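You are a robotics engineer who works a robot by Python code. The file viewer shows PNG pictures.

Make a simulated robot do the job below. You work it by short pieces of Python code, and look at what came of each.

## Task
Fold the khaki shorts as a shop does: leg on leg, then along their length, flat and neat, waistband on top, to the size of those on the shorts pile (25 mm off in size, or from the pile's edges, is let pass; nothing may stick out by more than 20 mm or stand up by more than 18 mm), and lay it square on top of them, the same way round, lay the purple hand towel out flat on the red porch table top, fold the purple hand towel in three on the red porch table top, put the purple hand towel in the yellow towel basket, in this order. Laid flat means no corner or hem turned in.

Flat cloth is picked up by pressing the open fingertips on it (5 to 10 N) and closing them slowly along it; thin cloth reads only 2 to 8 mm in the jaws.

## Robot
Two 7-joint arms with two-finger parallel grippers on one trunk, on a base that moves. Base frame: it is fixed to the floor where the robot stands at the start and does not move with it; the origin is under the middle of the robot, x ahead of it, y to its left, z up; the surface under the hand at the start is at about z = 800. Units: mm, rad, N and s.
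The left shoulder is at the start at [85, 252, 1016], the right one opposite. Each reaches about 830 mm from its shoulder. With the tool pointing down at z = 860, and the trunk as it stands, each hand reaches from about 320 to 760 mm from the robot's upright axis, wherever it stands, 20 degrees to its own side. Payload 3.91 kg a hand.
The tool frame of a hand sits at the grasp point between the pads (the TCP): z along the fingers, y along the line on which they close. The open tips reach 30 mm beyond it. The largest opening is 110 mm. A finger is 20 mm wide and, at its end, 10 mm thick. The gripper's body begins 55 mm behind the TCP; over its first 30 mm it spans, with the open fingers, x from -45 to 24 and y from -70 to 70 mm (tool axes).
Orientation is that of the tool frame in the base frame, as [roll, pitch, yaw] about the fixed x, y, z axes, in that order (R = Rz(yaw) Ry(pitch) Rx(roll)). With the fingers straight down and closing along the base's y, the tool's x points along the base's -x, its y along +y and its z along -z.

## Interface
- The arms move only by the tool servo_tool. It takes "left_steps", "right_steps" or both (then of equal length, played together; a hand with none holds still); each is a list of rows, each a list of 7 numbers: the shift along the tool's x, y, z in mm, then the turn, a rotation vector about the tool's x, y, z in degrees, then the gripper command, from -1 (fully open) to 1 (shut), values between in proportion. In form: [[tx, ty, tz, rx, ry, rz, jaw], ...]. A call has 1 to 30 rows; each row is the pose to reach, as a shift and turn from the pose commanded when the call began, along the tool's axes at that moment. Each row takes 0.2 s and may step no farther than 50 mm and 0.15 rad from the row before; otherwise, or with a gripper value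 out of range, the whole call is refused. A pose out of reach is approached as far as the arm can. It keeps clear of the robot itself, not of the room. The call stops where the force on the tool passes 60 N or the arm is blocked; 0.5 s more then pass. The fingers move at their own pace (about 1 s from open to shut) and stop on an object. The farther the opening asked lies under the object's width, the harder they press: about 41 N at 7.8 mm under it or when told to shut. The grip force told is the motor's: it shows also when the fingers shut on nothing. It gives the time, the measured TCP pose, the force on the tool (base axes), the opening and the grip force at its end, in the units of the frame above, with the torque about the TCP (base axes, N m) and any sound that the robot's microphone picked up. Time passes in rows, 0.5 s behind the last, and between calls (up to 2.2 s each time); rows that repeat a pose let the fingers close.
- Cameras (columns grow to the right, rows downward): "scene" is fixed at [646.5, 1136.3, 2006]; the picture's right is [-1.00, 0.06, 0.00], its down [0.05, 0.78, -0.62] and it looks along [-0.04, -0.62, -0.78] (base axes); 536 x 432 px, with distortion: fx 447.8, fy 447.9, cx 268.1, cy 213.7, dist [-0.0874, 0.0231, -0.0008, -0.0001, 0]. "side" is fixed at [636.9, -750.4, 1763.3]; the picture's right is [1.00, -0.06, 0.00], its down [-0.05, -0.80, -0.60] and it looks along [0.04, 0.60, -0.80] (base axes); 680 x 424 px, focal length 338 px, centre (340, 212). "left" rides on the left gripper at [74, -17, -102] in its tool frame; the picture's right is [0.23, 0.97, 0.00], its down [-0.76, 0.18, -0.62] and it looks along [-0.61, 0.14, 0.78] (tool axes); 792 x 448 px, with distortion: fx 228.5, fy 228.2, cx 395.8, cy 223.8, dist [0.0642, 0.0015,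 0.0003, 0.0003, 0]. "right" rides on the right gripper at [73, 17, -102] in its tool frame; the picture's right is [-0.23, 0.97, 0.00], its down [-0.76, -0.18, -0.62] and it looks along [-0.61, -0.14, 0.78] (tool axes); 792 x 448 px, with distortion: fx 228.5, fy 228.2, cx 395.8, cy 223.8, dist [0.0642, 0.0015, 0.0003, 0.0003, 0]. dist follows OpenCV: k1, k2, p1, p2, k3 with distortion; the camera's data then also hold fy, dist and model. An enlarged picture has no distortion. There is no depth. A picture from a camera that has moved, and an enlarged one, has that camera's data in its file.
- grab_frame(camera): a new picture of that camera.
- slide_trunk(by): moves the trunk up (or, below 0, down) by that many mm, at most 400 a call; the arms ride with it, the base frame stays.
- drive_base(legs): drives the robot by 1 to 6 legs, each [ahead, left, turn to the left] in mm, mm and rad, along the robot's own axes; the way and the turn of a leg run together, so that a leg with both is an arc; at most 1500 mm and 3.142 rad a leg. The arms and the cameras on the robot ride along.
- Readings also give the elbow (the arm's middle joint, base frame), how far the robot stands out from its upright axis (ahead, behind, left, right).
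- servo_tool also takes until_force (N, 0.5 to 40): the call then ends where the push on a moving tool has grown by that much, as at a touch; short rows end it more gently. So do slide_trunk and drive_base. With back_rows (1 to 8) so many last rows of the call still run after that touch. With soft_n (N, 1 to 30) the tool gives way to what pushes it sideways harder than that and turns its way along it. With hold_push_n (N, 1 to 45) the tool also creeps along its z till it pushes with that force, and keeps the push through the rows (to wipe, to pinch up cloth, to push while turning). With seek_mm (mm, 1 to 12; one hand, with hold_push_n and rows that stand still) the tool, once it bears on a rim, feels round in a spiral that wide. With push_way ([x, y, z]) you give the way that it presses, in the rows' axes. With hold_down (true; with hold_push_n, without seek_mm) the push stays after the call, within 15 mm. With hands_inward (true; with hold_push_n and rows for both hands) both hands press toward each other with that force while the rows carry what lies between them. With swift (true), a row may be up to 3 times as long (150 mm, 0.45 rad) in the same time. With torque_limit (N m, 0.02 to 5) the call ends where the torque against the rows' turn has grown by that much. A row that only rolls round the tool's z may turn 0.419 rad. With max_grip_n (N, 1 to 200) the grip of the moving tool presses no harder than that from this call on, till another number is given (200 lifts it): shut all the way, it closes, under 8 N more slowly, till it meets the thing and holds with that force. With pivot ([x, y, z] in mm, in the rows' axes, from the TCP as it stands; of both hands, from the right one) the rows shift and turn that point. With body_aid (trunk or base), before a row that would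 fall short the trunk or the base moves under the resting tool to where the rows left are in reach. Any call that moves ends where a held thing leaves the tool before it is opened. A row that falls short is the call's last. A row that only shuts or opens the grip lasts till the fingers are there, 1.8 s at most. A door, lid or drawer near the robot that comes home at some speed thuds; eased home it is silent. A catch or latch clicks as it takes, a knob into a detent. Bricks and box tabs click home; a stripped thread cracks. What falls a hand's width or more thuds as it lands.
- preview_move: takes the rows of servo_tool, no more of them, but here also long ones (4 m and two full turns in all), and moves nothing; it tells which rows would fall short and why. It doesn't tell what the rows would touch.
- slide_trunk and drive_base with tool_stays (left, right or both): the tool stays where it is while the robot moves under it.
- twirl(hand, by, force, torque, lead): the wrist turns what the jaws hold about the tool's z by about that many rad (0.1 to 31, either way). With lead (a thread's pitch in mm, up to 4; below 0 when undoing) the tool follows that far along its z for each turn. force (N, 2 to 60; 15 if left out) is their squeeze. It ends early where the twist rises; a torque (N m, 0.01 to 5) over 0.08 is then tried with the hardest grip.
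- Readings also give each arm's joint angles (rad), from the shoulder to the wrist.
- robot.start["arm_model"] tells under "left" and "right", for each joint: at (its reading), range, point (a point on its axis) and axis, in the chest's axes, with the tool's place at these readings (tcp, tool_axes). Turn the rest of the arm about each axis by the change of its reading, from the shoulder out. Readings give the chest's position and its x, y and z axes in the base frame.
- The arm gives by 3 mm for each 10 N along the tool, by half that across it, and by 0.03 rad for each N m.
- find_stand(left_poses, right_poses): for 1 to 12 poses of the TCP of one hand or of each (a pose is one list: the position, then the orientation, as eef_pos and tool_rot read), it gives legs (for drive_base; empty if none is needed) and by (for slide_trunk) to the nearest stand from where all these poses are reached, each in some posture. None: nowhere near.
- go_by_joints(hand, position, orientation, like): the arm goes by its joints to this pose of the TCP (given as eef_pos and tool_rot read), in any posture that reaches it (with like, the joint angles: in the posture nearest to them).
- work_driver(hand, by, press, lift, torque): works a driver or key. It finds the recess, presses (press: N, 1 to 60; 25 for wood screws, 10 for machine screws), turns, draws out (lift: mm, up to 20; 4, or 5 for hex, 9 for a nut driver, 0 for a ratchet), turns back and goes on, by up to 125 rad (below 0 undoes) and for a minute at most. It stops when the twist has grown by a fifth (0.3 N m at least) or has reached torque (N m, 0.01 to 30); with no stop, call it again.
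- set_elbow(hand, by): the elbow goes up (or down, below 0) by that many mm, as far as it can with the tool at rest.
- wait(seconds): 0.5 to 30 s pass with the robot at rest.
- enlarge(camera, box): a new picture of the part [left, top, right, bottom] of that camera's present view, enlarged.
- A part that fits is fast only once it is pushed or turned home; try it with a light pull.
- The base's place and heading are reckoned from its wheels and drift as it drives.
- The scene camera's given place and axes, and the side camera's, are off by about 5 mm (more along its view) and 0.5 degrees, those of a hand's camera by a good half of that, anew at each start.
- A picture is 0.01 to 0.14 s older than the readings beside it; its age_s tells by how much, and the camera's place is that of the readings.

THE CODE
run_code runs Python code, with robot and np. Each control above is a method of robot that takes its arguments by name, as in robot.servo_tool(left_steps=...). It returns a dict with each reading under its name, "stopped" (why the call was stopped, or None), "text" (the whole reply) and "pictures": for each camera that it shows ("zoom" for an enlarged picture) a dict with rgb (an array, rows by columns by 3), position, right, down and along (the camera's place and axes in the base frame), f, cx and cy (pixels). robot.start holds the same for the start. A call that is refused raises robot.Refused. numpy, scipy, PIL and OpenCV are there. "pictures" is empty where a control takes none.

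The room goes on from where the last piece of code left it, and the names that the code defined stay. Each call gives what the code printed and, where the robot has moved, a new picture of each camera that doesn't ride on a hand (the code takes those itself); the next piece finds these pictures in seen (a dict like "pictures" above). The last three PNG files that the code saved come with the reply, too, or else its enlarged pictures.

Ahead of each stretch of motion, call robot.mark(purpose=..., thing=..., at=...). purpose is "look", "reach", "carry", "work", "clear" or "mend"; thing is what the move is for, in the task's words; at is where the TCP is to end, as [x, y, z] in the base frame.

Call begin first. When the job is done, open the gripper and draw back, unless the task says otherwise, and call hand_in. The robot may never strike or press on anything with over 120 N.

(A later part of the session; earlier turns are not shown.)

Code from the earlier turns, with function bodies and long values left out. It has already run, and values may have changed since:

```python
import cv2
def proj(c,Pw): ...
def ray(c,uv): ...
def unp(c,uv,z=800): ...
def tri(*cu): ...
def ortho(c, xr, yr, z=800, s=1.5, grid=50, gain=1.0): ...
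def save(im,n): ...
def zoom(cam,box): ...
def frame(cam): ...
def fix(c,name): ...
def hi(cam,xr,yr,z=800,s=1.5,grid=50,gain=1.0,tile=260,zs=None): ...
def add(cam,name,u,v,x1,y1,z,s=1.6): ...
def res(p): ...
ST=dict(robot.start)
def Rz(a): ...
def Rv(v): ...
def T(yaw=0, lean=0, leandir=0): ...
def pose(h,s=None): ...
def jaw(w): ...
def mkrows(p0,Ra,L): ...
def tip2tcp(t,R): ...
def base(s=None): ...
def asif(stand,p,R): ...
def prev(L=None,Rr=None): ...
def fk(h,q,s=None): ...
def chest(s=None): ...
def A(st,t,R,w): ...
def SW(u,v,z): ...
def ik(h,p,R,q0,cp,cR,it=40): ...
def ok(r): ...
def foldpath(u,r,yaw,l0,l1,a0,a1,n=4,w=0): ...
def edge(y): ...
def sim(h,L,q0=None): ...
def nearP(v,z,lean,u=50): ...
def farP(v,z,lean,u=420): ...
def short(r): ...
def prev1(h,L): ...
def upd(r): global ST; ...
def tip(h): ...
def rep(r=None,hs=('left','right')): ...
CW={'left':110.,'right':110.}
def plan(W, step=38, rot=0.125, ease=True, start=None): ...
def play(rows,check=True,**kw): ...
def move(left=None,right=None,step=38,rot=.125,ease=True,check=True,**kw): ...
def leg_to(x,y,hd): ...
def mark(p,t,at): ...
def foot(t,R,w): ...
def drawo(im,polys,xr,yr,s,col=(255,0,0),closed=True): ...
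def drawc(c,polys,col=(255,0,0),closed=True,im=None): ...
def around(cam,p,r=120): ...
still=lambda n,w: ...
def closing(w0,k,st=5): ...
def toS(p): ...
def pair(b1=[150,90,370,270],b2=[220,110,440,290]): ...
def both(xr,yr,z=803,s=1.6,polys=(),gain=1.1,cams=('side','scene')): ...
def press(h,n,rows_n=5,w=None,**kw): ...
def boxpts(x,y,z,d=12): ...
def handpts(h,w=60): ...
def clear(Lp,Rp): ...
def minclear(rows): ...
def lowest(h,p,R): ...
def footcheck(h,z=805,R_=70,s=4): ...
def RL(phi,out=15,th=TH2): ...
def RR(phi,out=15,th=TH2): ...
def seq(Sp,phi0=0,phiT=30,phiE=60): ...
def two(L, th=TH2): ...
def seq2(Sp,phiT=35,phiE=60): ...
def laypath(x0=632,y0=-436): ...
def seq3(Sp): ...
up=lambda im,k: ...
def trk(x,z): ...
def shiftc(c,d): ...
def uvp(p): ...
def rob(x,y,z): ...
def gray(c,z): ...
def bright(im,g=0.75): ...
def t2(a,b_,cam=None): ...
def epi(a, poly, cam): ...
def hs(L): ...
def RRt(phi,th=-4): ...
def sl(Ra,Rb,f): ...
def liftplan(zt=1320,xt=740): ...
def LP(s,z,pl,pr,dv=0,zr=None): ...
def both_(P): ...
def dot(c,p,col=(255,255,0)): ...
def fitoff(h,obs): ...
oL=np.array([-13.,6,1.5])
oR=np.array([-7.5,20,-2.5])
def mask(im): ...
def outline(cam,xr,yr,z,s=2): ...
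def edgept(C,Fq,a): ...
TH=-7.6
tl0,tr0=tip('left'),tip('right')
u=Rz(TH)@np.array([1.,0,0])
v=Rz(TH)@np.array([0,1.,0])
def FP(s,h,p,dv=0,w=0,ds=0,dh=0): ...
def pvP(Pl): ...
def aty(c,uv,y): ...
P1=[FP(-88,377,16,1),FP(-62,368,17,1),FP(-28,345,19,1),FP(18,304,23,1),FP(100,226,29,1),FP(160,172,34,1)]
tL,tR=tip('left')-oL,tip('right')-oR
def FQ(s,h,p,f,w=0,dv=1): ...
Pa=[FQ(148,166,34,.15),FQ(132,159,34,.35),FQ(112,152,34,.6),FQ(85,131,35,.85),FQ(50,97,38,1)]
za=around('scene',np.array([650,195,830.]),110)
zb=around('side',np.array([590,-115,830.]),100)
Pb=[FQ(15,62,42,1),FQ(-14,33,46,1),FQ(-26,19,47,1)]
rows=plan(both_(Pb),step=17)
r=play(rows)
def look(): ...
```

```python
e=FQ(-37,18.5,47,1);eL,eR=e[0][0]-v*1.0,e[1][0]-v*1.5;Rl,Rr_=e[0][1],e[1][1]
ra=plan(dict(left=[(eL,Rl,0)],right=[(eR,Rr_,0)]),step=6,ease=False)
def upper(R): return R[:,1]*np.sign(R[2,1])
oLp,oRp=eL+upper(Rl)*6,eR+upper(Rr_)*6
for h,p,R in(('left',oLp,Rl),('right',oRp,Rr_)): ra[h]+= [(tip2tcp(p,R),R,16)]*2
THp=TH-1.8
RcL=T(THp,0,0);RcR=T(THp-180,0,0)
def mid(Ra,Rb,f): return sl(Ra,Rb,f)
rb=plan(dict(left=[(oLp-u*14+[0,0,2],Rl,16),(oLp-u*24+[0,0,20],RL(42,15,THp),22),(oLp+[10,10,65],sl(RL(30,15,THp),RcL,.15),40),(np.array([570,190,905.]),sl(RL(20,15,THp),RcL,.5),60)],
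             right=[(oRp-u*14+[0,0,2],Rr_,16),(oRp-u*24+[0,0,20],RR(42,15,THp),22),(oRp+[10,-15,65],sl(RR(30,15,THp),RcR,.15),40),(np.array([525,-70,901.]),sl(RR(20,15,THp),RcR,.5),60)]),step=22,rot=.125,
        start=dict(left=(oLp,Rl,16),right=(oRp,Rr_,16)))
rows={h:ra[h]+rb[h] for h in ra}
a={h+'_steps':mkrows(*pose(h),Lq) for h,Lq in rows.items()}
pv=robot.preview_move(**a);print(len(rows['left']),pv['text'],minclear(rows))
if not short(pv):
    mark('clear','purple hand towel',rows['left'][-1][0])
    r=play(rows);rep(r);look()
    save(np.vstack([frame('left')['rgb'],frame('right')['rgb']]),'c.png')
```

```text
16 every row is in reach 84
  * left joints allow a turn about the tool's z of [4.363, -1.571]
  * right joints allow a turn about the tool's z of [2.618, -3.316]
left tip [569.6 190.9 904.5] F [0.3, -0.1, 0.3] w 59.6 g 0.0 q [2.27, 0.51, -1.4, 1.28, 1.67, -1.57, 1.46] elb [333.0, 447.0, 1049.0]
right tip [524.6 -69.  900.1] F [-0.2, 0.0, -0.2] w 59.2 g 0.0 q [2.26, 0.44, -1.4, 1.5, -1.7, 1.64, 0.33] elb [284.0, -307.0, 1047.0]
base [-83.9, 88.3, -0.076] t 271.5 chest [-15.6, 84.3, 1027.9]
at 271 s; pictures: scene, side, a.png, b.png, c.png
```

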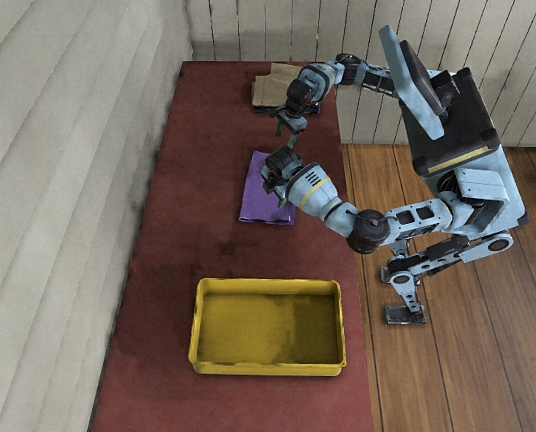

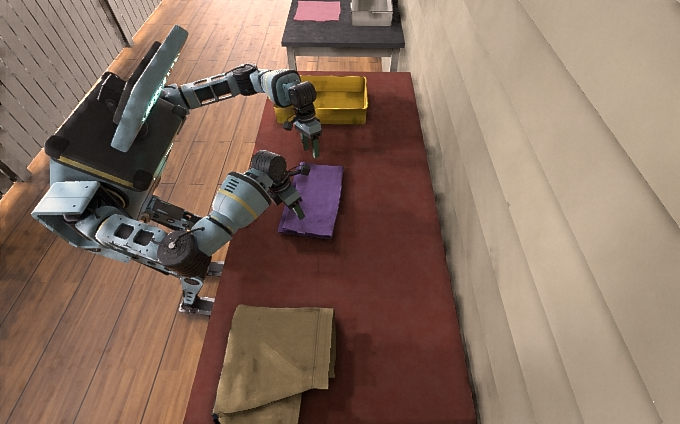

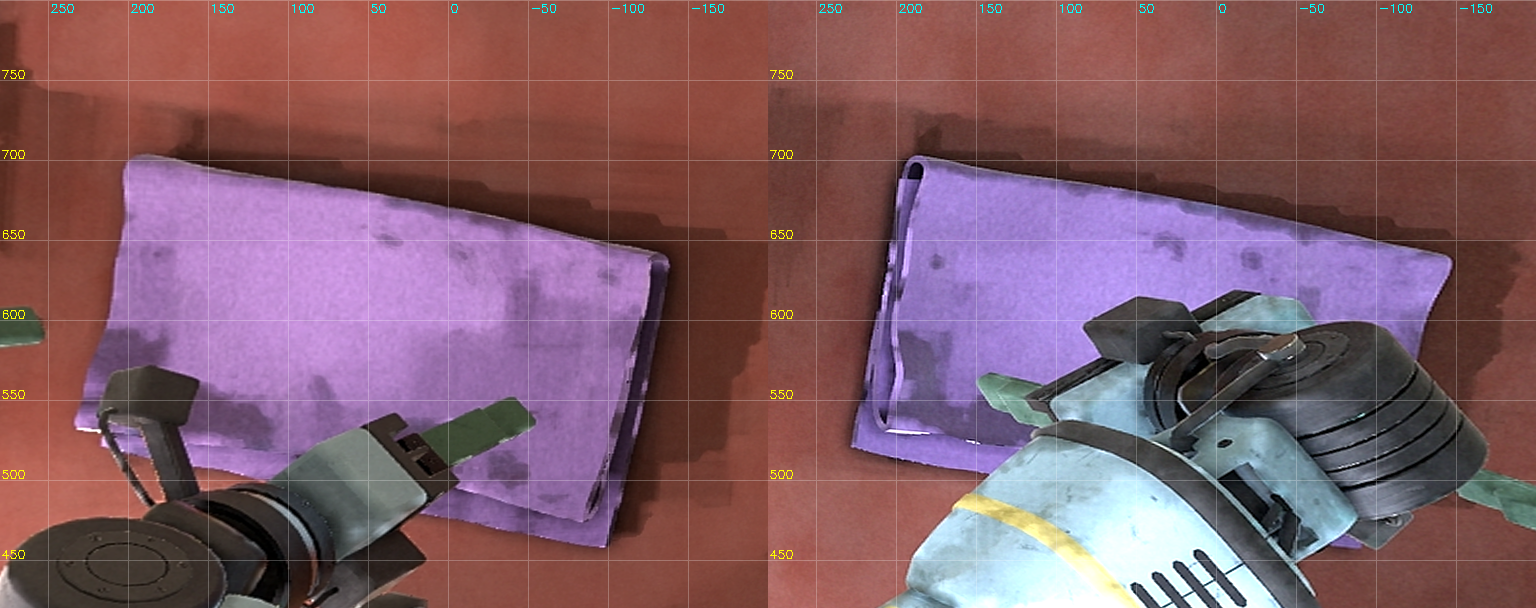

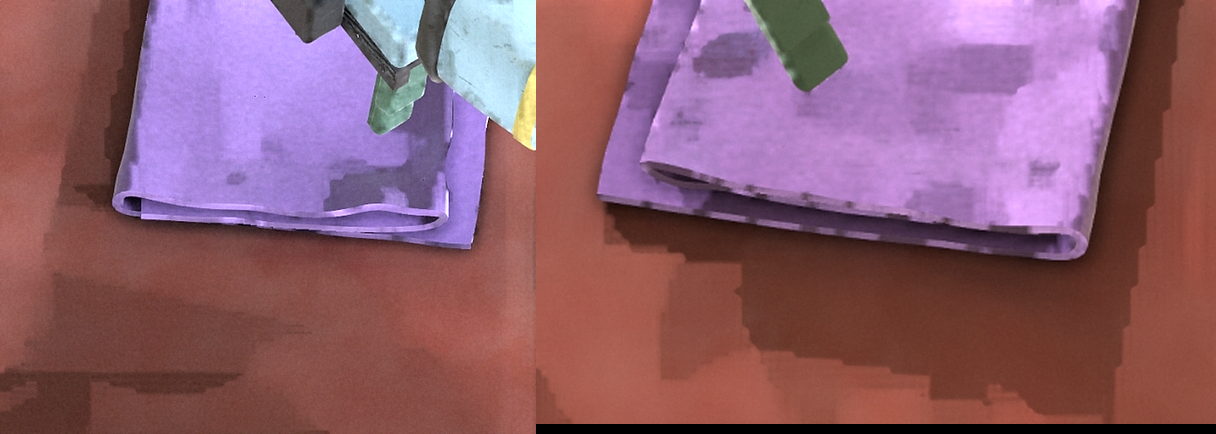

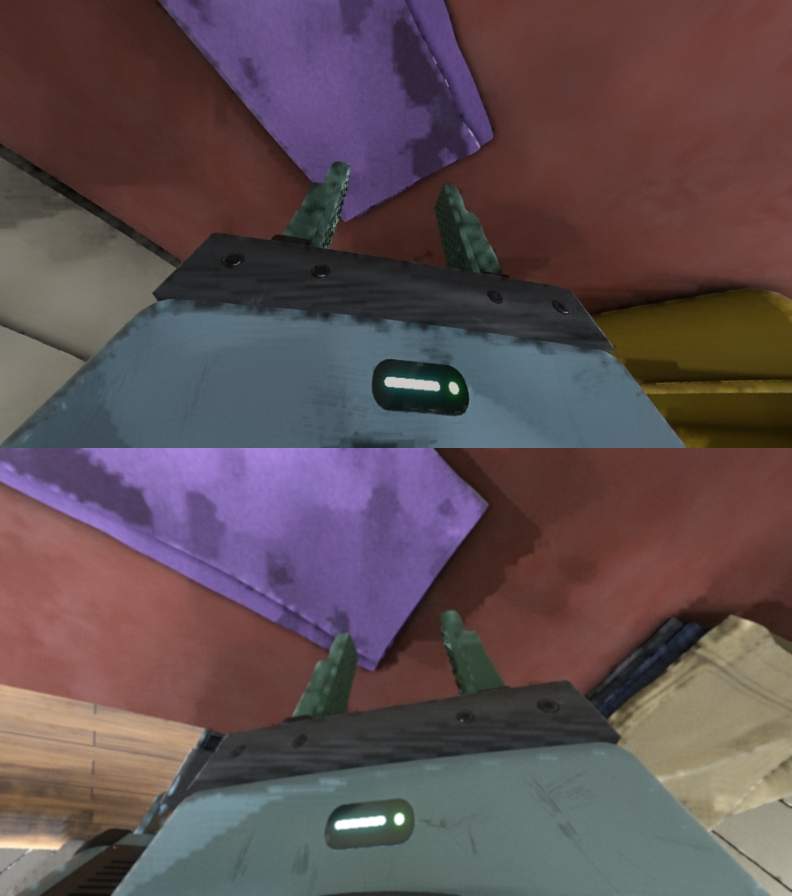

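```python
P=outline('side',(430,740),(-180,270),806);Pq=outline('scene',(430,740),(-180,270),806)
print(cv2.minAreaRect(P.astype(np.float32)),cv2.minAreaRect(Pq.astype(np.float32)))
def Zs(p,r): return around('scene',np.array(p,float),r),around('side',np.array(p,float),r)
a1,b1=Zs((690,195,812),45);a2,b2=Zs((535,215,812),45)
g=lambda c:np.clip(c['rgb']*1.3,0,255).astype(np.uint8)
save(np.vstack([hs([g(a1),g(b1)])[:424],hs([g(a2),g(b2)])[:424]]),'a.png')
save(both((380,880),(420,790),z=882,s=1.8,gain=1.1),'b.png')
save(both((380,880),(420,790),z=804,s=1.8,gain=1.3),'c.png')
print([ (k,ST[k]) for k in ST if 'stand' in k or 'out' in k])
```

```text
((582.68310546875, 49.2430419921875), (347.46527099609375, 190.7579803466797), 78.65259552001953) ((582.2001953125, 38.051544189453125), (351.8255615234375, 191.38897705078125), 80.2475814819336)
[('stands out', [690.0, 320.0, 460.0, 440.0]), ("left joints allow a turn about the tool's z of", [4.363, -1.571]), ("right joints allow a turn about the tool's z of", [2.618, -3.316])]
at 271 s; pictures: a.png, b.png, c.png
```

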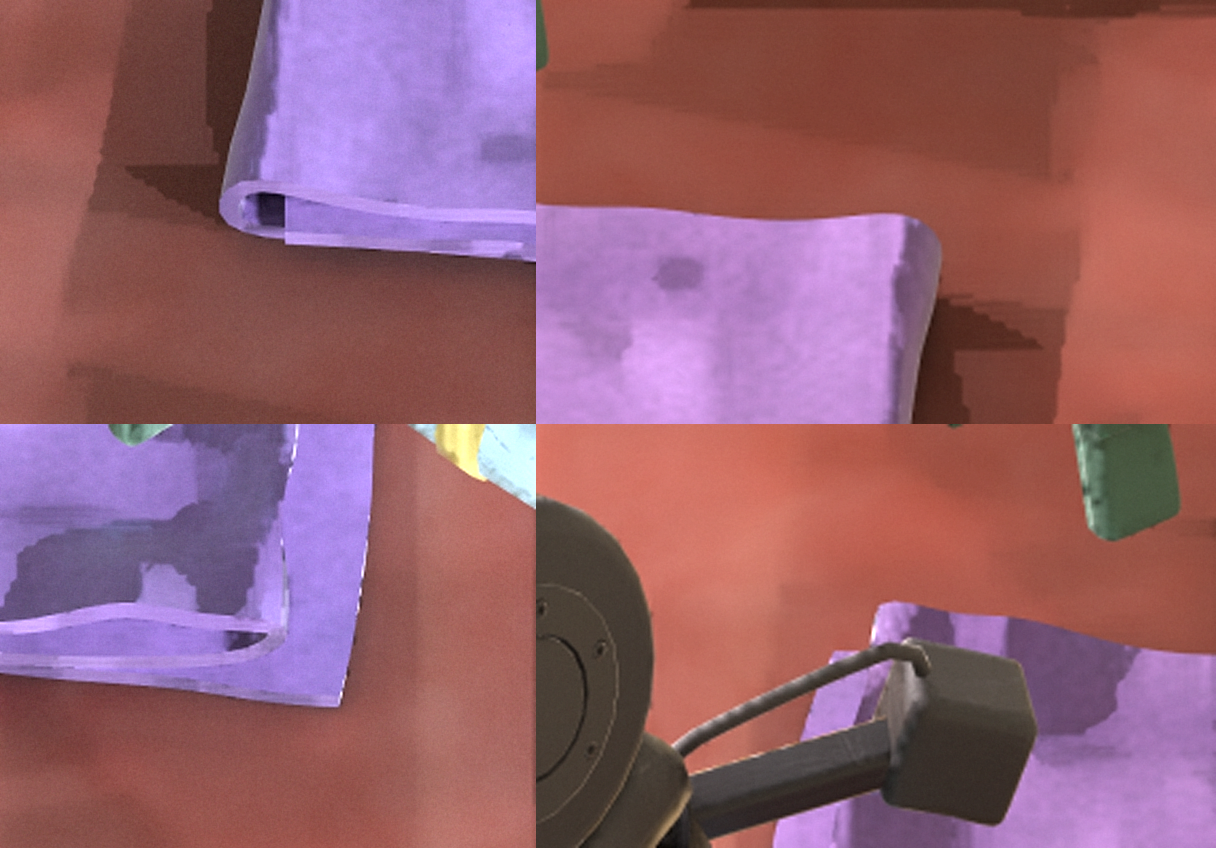

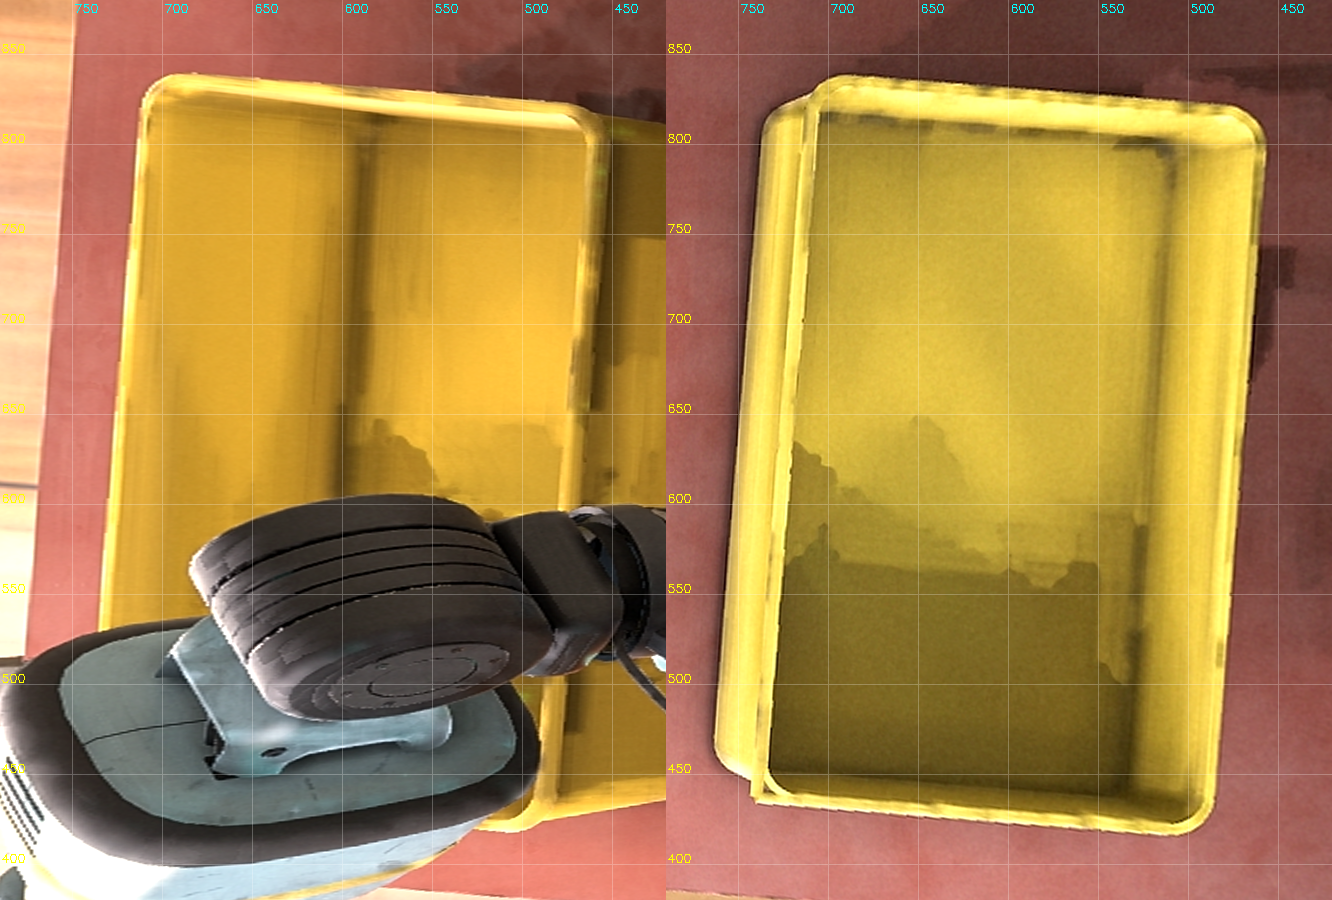

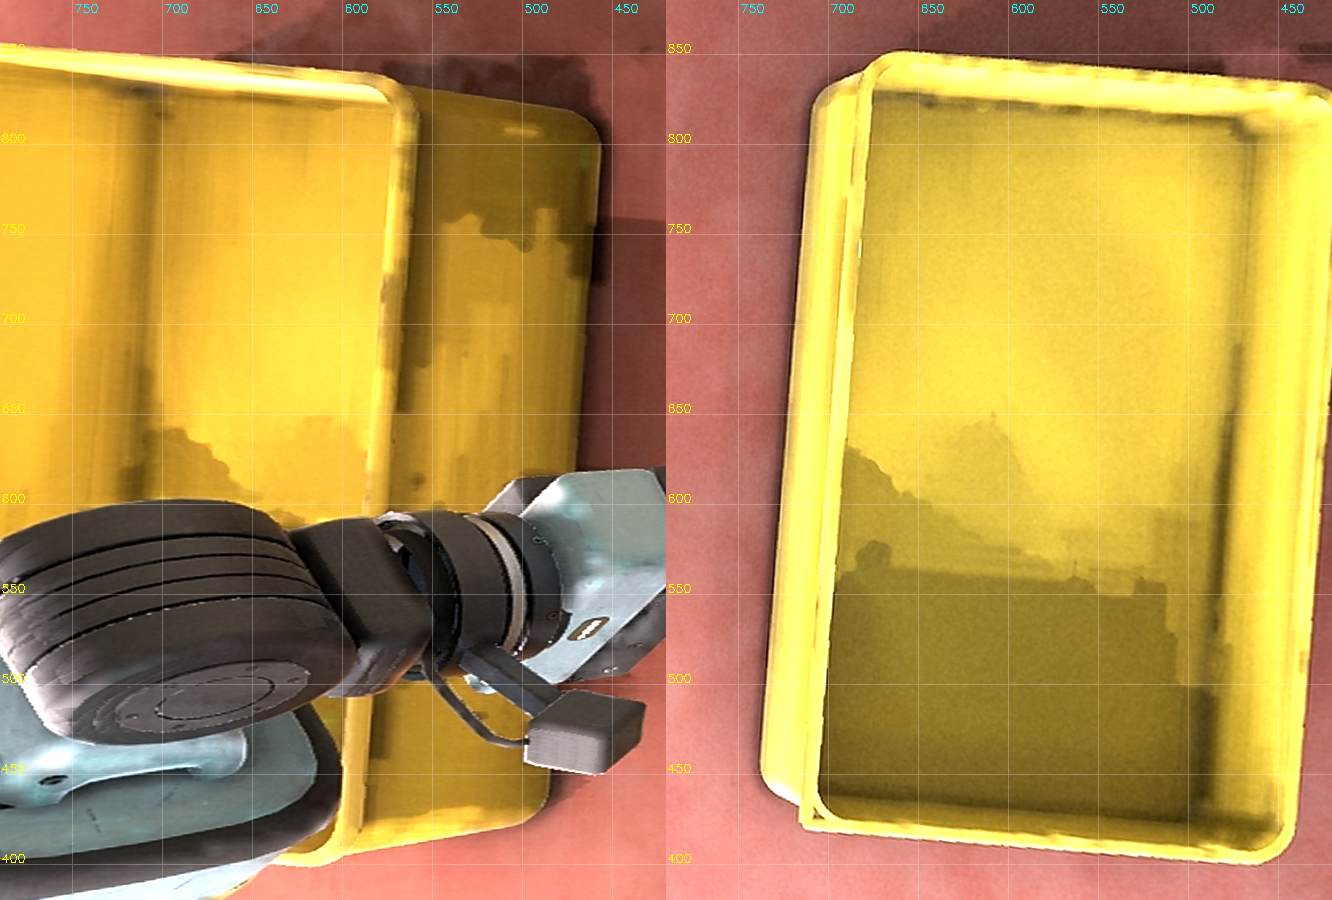

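```python
print('ridge corner',tri((a2,(286,180)),(b2,(345,181))),'hinge top',tri((a1,(255,182)),(b1,(362,214))),'bottom',tri((a2,(340,279)),(b2,(298,229))))
BC=np.array([626,597.,0]);BH=-4.4
PH=-10.8 # packet axis heading, true
pc=np.array([582.,47,0])
def pairpose(c,yaw,z,half=99,w=0):
    vv=Rz(yaw)@np.array([0,1.,0])
    return (np.r_[(c+vv*half)[:2],z+1.5],T(yaw,0,0),w),(np.r_[(c-vv*half)[:2],z-2.5],T(yaw-180,0,0),w)
om=(oL+oR)/2*[1,1,0]
b0=np.r_[base()[:2],np.degrees(base()[2])]
for st in[(120,560,10),(110,600,5),(100,540,15),(130,620,0),(90,580,10),(130,580,8)]:
    st=np.array(st,float)+[-10,12,1.6]
    # carried position when arriving
    c0=Rz(st[2]-b0[2])@(pc+om-np.r_[b0[:2],0])+np.r_[st[:2],0];y0=PH+1.6+st[2]-b0[2];y1=BH+90+1.6
    Pl=[pairpose(c0,y0,960)]+[pairpose(c0+(BC+om-c0)*f,y0+(y1-y0)*f,960) for f in(.33,.66,1)]+[pairpose(BC+om,y1,815),pairpose(BC+om,y1,815,120,54)]
    L=[A(st,*p[0]) for p in Pl];R_=[A(st,*p[1]) for p in Pl]
    pv=prev(L,R_);print(st,pv['text'][:300],'clear',minclear(dict(left=L,right=R_)));print('   ',sim('left',L)[-2][1],sim('right',R_)[-1][1])
```

```text
ridge corner (array([533.72231474, 213.09403465, 826.14071806]), [1.9, 1.9]) hinge top (array([694.01586998, 189.90457335, 820.05395019]), [0.1, 0.1]) bottom (array([520.57723359, 222.36648735, 801.13708728]), [0.9, 0.9])
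[110.  572.   11.6] every row is in reach clear 58
    [ 2.48  0.11 -1.8   1.84  1.82 -1.31  2.98] [ 2.13  0.3  -1.43  1.23 -1.66  1.67 -0.39]
[100.  612.    6.6] every row is in reach clear 58
    [ 2.65  0.04 -1.97  1.8   1.98 -1.13  2.98] [ 2.14  0.24 -1.44  1.14 -1.66  1.66 -0.51]
[ 90.  552.   16.6] every row is in reach clear 58
    [ 2.29  0.07 -1.63  1.71  1.68 -1.51  2.87] [ 2.13  0.36 -1.43  1.21 -1.66  1.67 -0.4 ]
[120.  632.    1.6] every row is in reach clear 58
    [ 2.88 -0.03 -2.17  1.91  2.21 -0.89  2.98] [ 2.14  0.18 -1.44  1.16 -1.66  1.67 -0.52]
[ 80.  592.   11.6] every row is in reach clear 58
    [ 2.3   0.06 -1.63  1.68  1.68 -1.5   2.94] [ 2.14  0.3  -1.44  1.11 -1.66  1.66 -0.51]
[120.  592.    9.6] every row is in reach clear 58
    [ 2.68  0.03 -1.97  1.87  1.99 -1.1   2.98] [ 2.12  0.32 -1.43  1.29 -1.66  1.68 -0.39]
at 271 s; pictures: scene, side
```

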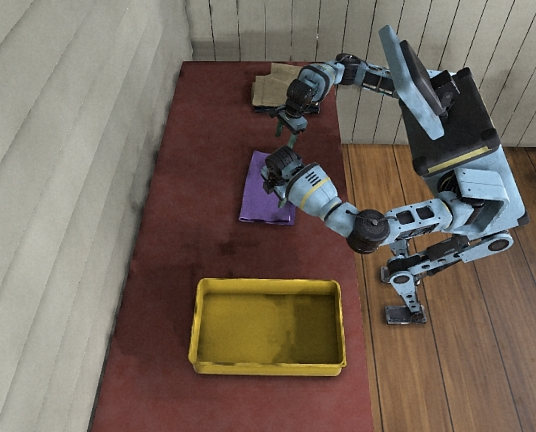

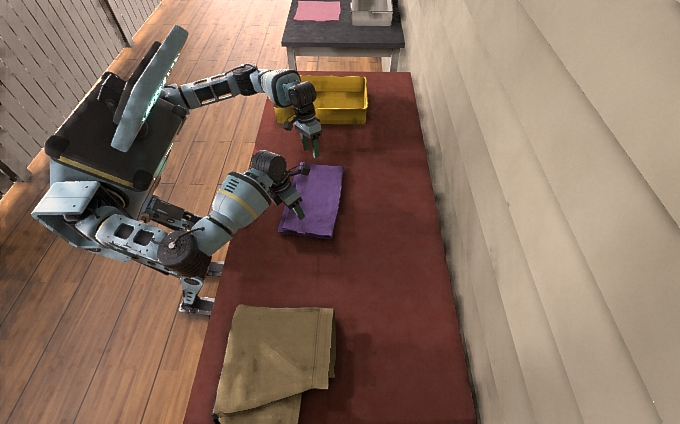

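```python
THp=PH+1.6
RcL=T(THp,0,0);RcR=T(THp-180,0,0)
qL=np.array([545.5,182,816.])+oL;qR=np.array([499,-69,816.])+oR
rows=plan(dict(left=[(qL+[8,0,30],sl(pose('left')[1],RcL,.9),20),(qL,RcL,16)],right=[(qR+[8,-4,30],sl(pose('right')[1],RcR,.9),20),(qR,RcR,16)]),step=24)
print(minclear(rows))
mark('work','purple hand towel',rows['left'][-1][0])
r=play(rows);rep(r)
r=upd(robot.servo_tool(left_steps=still(6,16),right_steps=still(6,16),hold_push_n=11));rep(r)
look()
```

```text
101
  * left joints allow a turn about the tool's z of [3.84, -2.094]
  * right joints allow a turn about the tool's z of [1.92, -4.014]
left tip [533.  188.  817.7] F [0.1, -0.2, 1.0] w 15.5 g 0.1 q [2.19, 0.45, -1.52, 1.37, 1.56, -1.63, 0.84] elb [341.0, 428.0, 1021.0]
right tip [492.1 -49.1 814.7] F [0.1, -0.1, 0.1] w 15.2 g 0.1 q [2.13, 0.37, -1.44, 1.42, -1.62, 1.67, 1.13] elb [294.0, -284.0, 1005.0]
base [-83.9, 88.3, -0.076] t 274.3 chest [-15.7, 84.2, 1027.9]
  * left_mean force [-0.13, 0.05, 5.57]
  * right_mean force [-0.09, -0.96, 6.76]
  * left joints allow a turn about the tool's z of [3.84, -2.094]
  * right joints allow a turn about the tool's z of [1.92, -4.014]
left tip [532.5 187.7 812.4] F [-1.0, 0.4, 10.1] w 15.5 g 0.3 q [2.18, 0.45, -1.52, 1.37, 1.55, -1.62, 0.84] elb [340.0, 429.0, 1017.0]
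right tip [491.7 -49.1 808.3] F [0.3, -1.4, 10.4] w 15.2 g 0.1 q [2.12, 0.37, -1.45, 1.42, -1.64, 1.66, 1.13] elb [294.0, -285.0, 1001.0]
base [-83.9, 88.3, -0.076] t 275.7 chest [-17.3, 84.3, 1028.0]
at 276 s; pictures: scene, side, a.png, b.png, c.png
```

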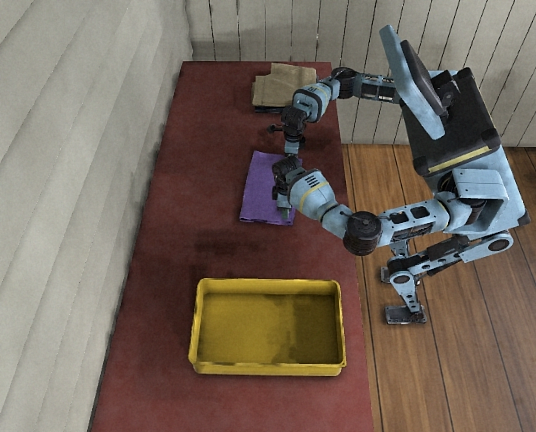

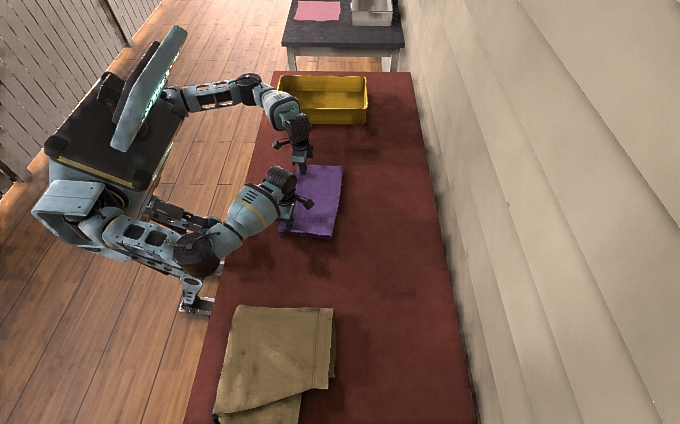

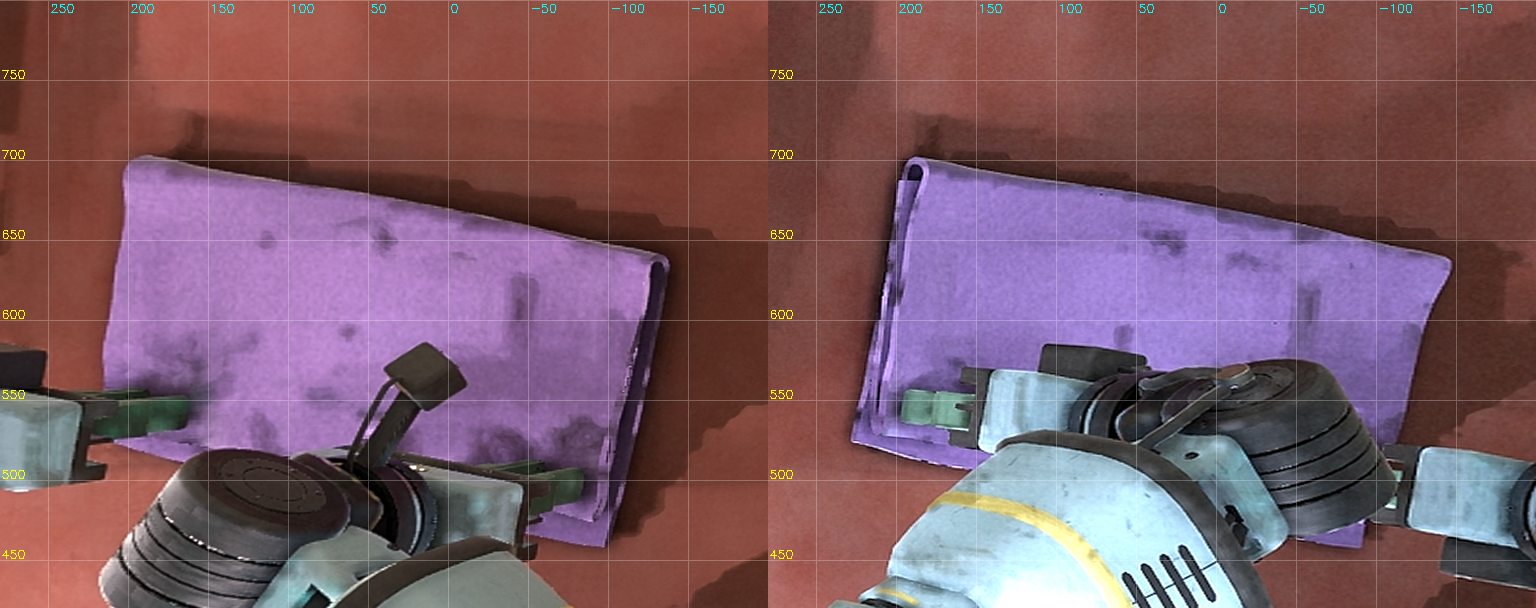

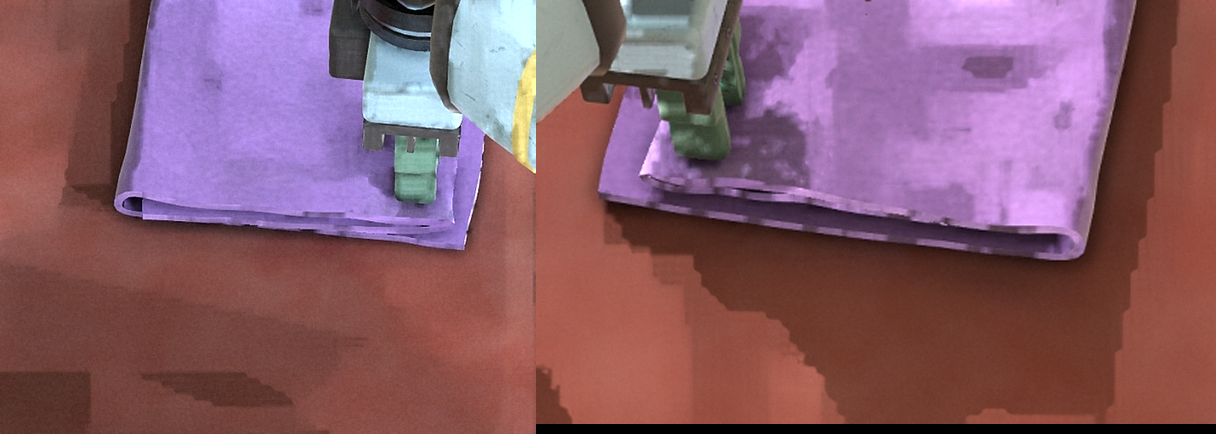

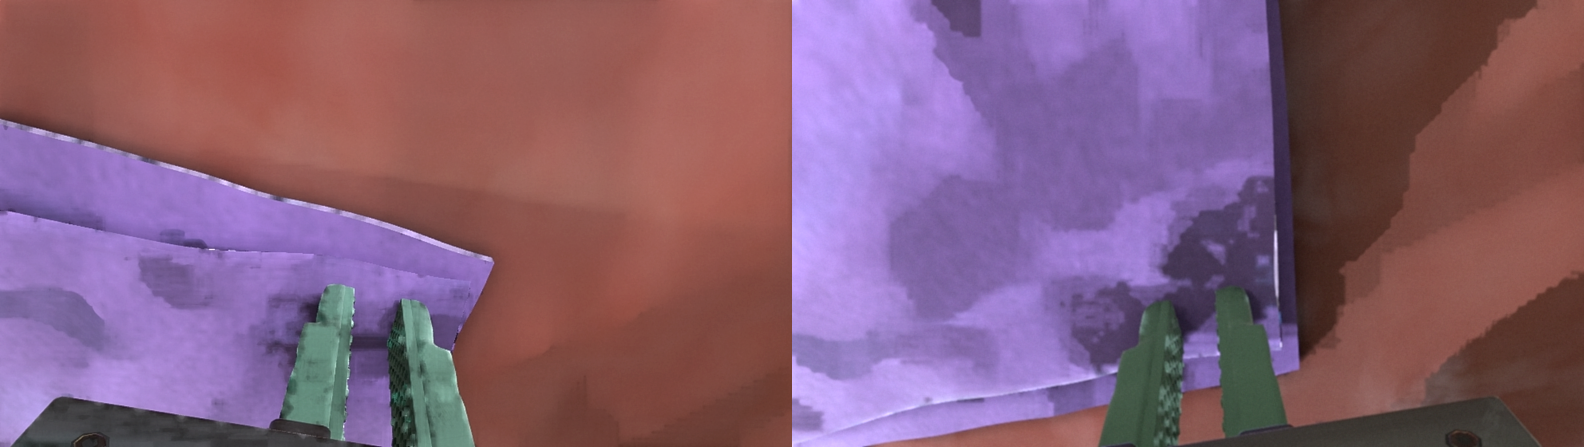

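```python
gL=np.array([605,166,812.])+oL;gR=np.array([560,-69,812.])+oR
rows=plan(dict(left=[(tip('left')+[2,0,22],RcL,18),(gL+[-25,5,38],RcL,45),(gL+[0,0,28],RcL,56)],right=[(tip('right')+[2,0,22],RcR,18),(gR+[-25,5,38],RcR,45),(gR+[0,0,28],RcR,56)]),step=20)
mark('reach','purple hand towel',rows['left'][-1][0])
r=play(rows);rep(r)
save(both((420,800),(-200,280),z=808,s=1.6,gain=1.2),'a.png')
za=around('scene',np.array([620,205,810.]),110);zb=around('side',np.array([565,-115,810.]),80)
save(hs([g(za),g(zb)]),'b.png')
ims=[]
for h,xr,yr in(('left',(480,680),(90,260)),('right',(460,680),(-135,35))):
    o=oL if h=='left' else oR;s=3.5
    ims.append(drawo(hi(h,xr,yr,z=812+o[2],s=s,grid=25,gain=1.3),foot(tip(h),pose(h)[1],56),xr,yr,s))
save(hs(ims),'c.png')
```

```text
* left joints allow a turn about the tool's z of [3.491, -2.269]
  * right joints allow a turn about the tool's z of [2.094, -3.84]
left tip [592.1 172.6 835.4] F [-0.1, -0.2, 0.4] w 54.4 g 0.0 q [2.21, 0.26, -1.49, 0.95, 1.54, -1.66, 0.61] elb [353.0, 364.0, 1029.0]
right tip [552.3 -48.6 831.6] F [-0.1, 0.0, -0.1] w 56.8 g 0.0 q [2.18, 0.22, -1.44, 1.04, -1.64, 1.68, 0.91] elb [309.0, -235.0, 1019.0]
base [-83.9, 88.3, -0.076] t 277.7 chest [-15.8, 84.5, 1027.9]
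at 278 s; pictures: scene, side, a.png, b.png, c.png
```

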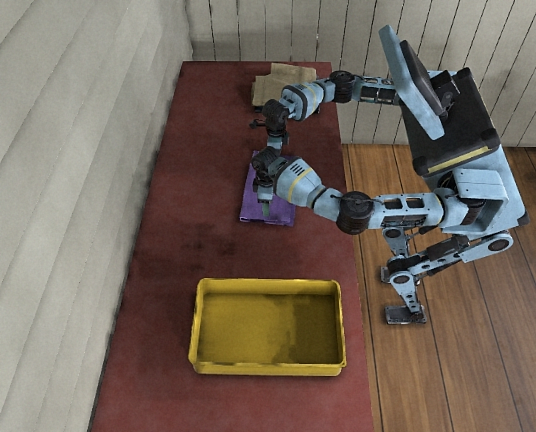

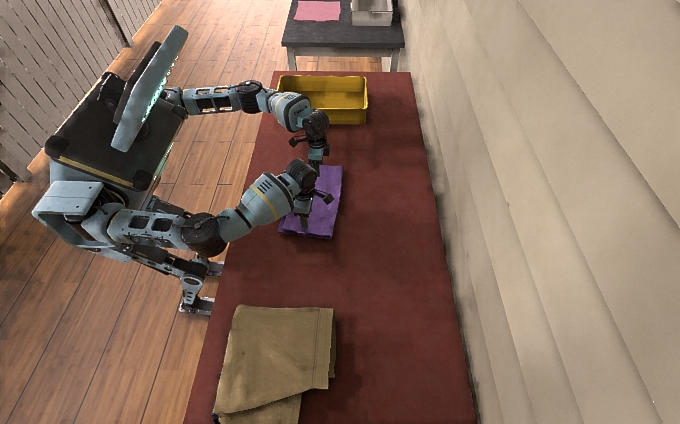

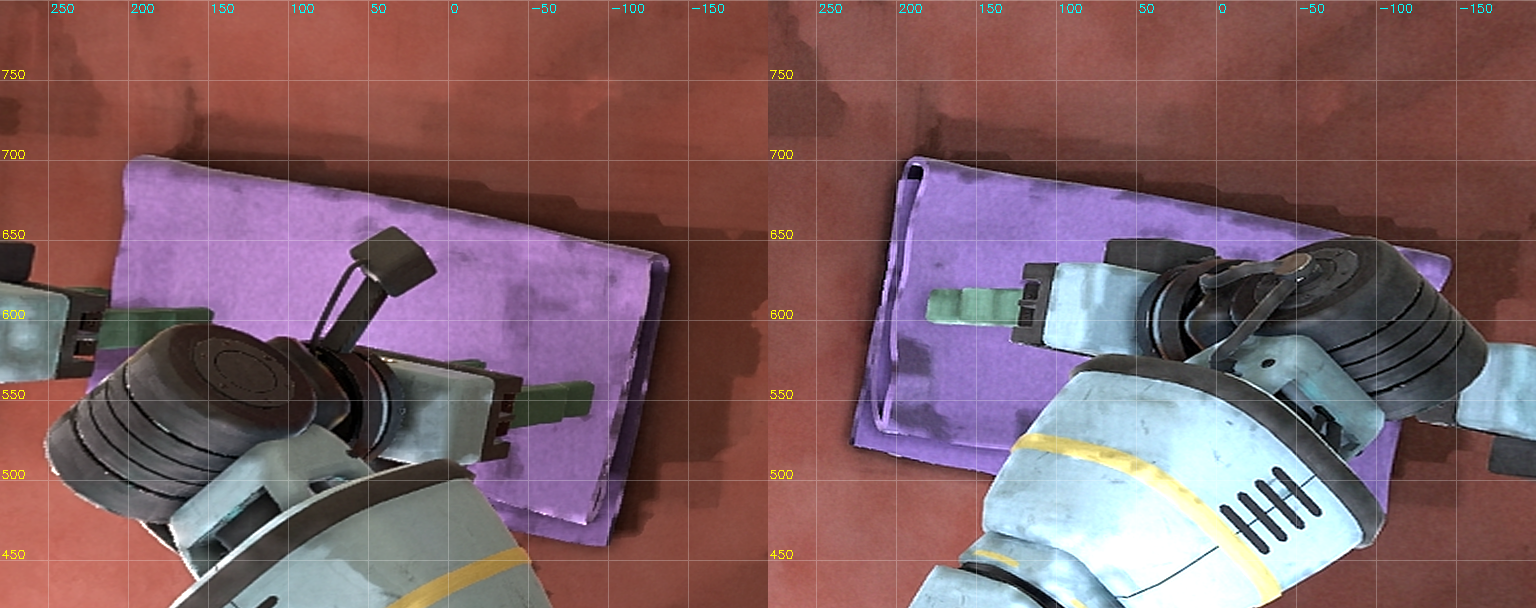

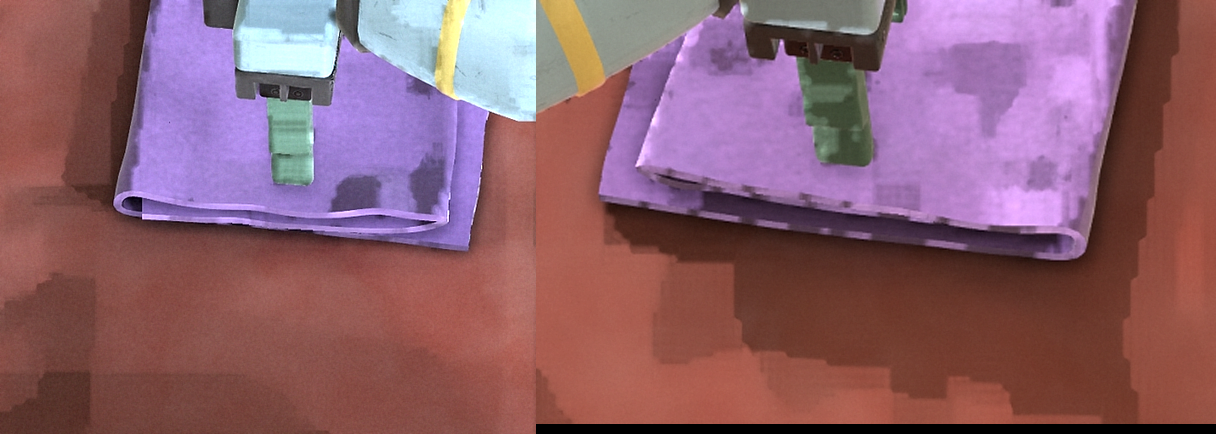

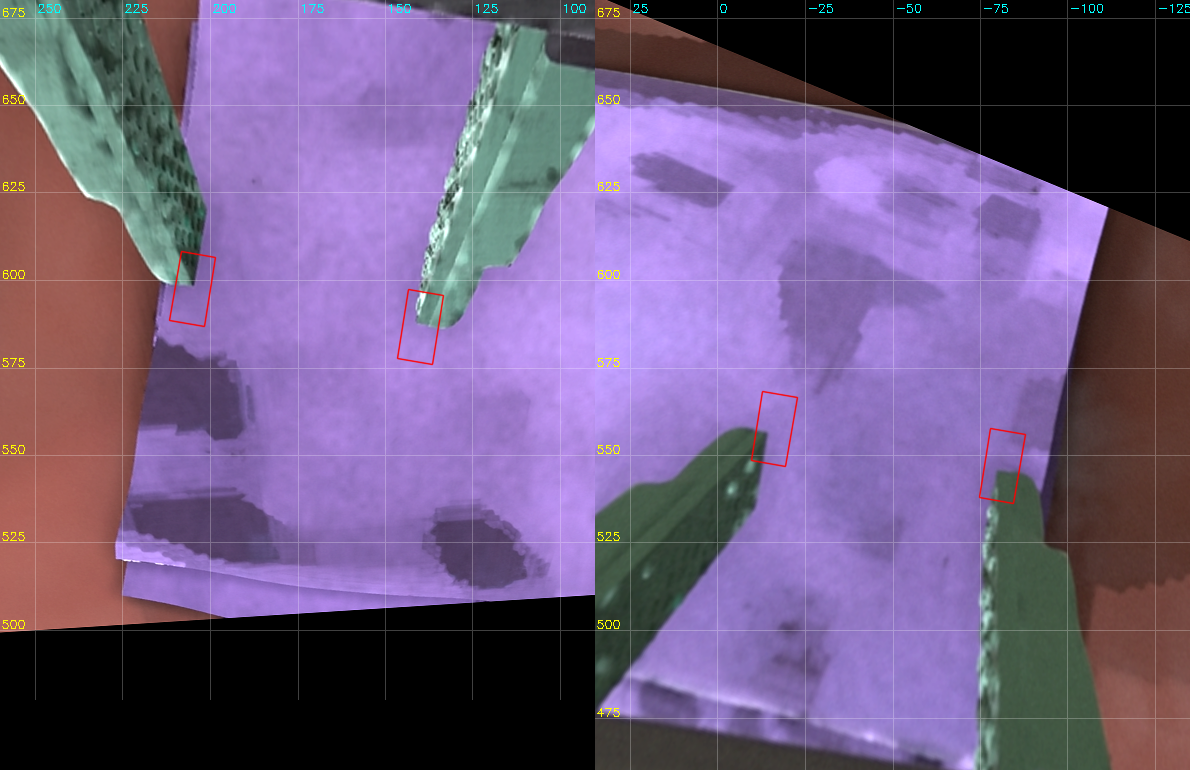

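```python
r=upd(robot.wait(seconds=1.5))
vv=Rz(THp)@np.array([0,1.,0])
gR2=gR-vv*4
mark('reach','purple hand towel',tip2tcp(gL,RcL))
r=move(left=[(gL+[0,0,2],RcL,56)],right=[(gR2+[0,0,2],RcR,56)],step=9,ease=False);rep(r)
ws=list(np.arange(51,11,-5))+[0,0,0,0]
st_=still(4,56)+[[0,float(-(56-max(w,11))/2),0,0,0,0,jaw(w)] for w in ws]
mark('work','purple hand towel',tip2tcp(gL-vv*22,RcL))
r=upd(robot.servo_tool(left_steps=st_,right_steps=st_,hold_push_n=8,max_grip_n=16));CW['left']=CW['right']=0;rep(r)
look()
```

```text
* left joints allow a turn about the tool's z of [3.491, -2.269]
  * right joints allow a turn about the tool's z of [2.094, -3.84]
left tip [591.8 171.9 816.2] F [0.3, 0.1, 1.9] w 54.4 g 0.1 q [2.18, 0.26, -1.49, 0.96, 1.53, -1.63, 0.61] elb [353.0, 365.0, 1018.0]
right tip [551.6 -52.7 811.9] F [0.1, 0.5, 1.6] w 53.9 g 0.1 q [2.15, 0.23, -1.45, 1.07, -1.66, 1.65, 0.92] elb [307.0, -240.0, 1009.0]
base [-83.9, 88.3, -0.076] t 280.4 chest [-16.0, 84.4, 1027.9]
  * left_mean force [0.38, 1.46, 7.91]
  * right_mean force [0.32, -2.53, 7.93]
  * left joints allow a turn about the tool's z of [3.491, -2.269]
  * right joints allow a turn about the tool's z of [2.094, -3.84]
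left tip [588.4 150.2 813.2] F [0.7, 0.6, 7.5] w 15.4 g 11.5 q [2.17, 0.21, -1.49, 0.94, 1.51, -1.63, 0.65] elb [354.0, 349.0, 1016.0]
right tip [555.3 -31.8 808.4] F [0.4, -2.1, 8.2] w 17.8 g 13.6 q [2.14, 0.17, -1.46, 1.0, -1.66, 1.64, 0.92] elb [311.0, -219.0, 1008.0]
base [-83.9, 88.3, -0.076] t 283.9 chest [-16.8, 84.4, 1027.7]
at 284 s; pictures: scene, side, a.png, b.png, c.png
```

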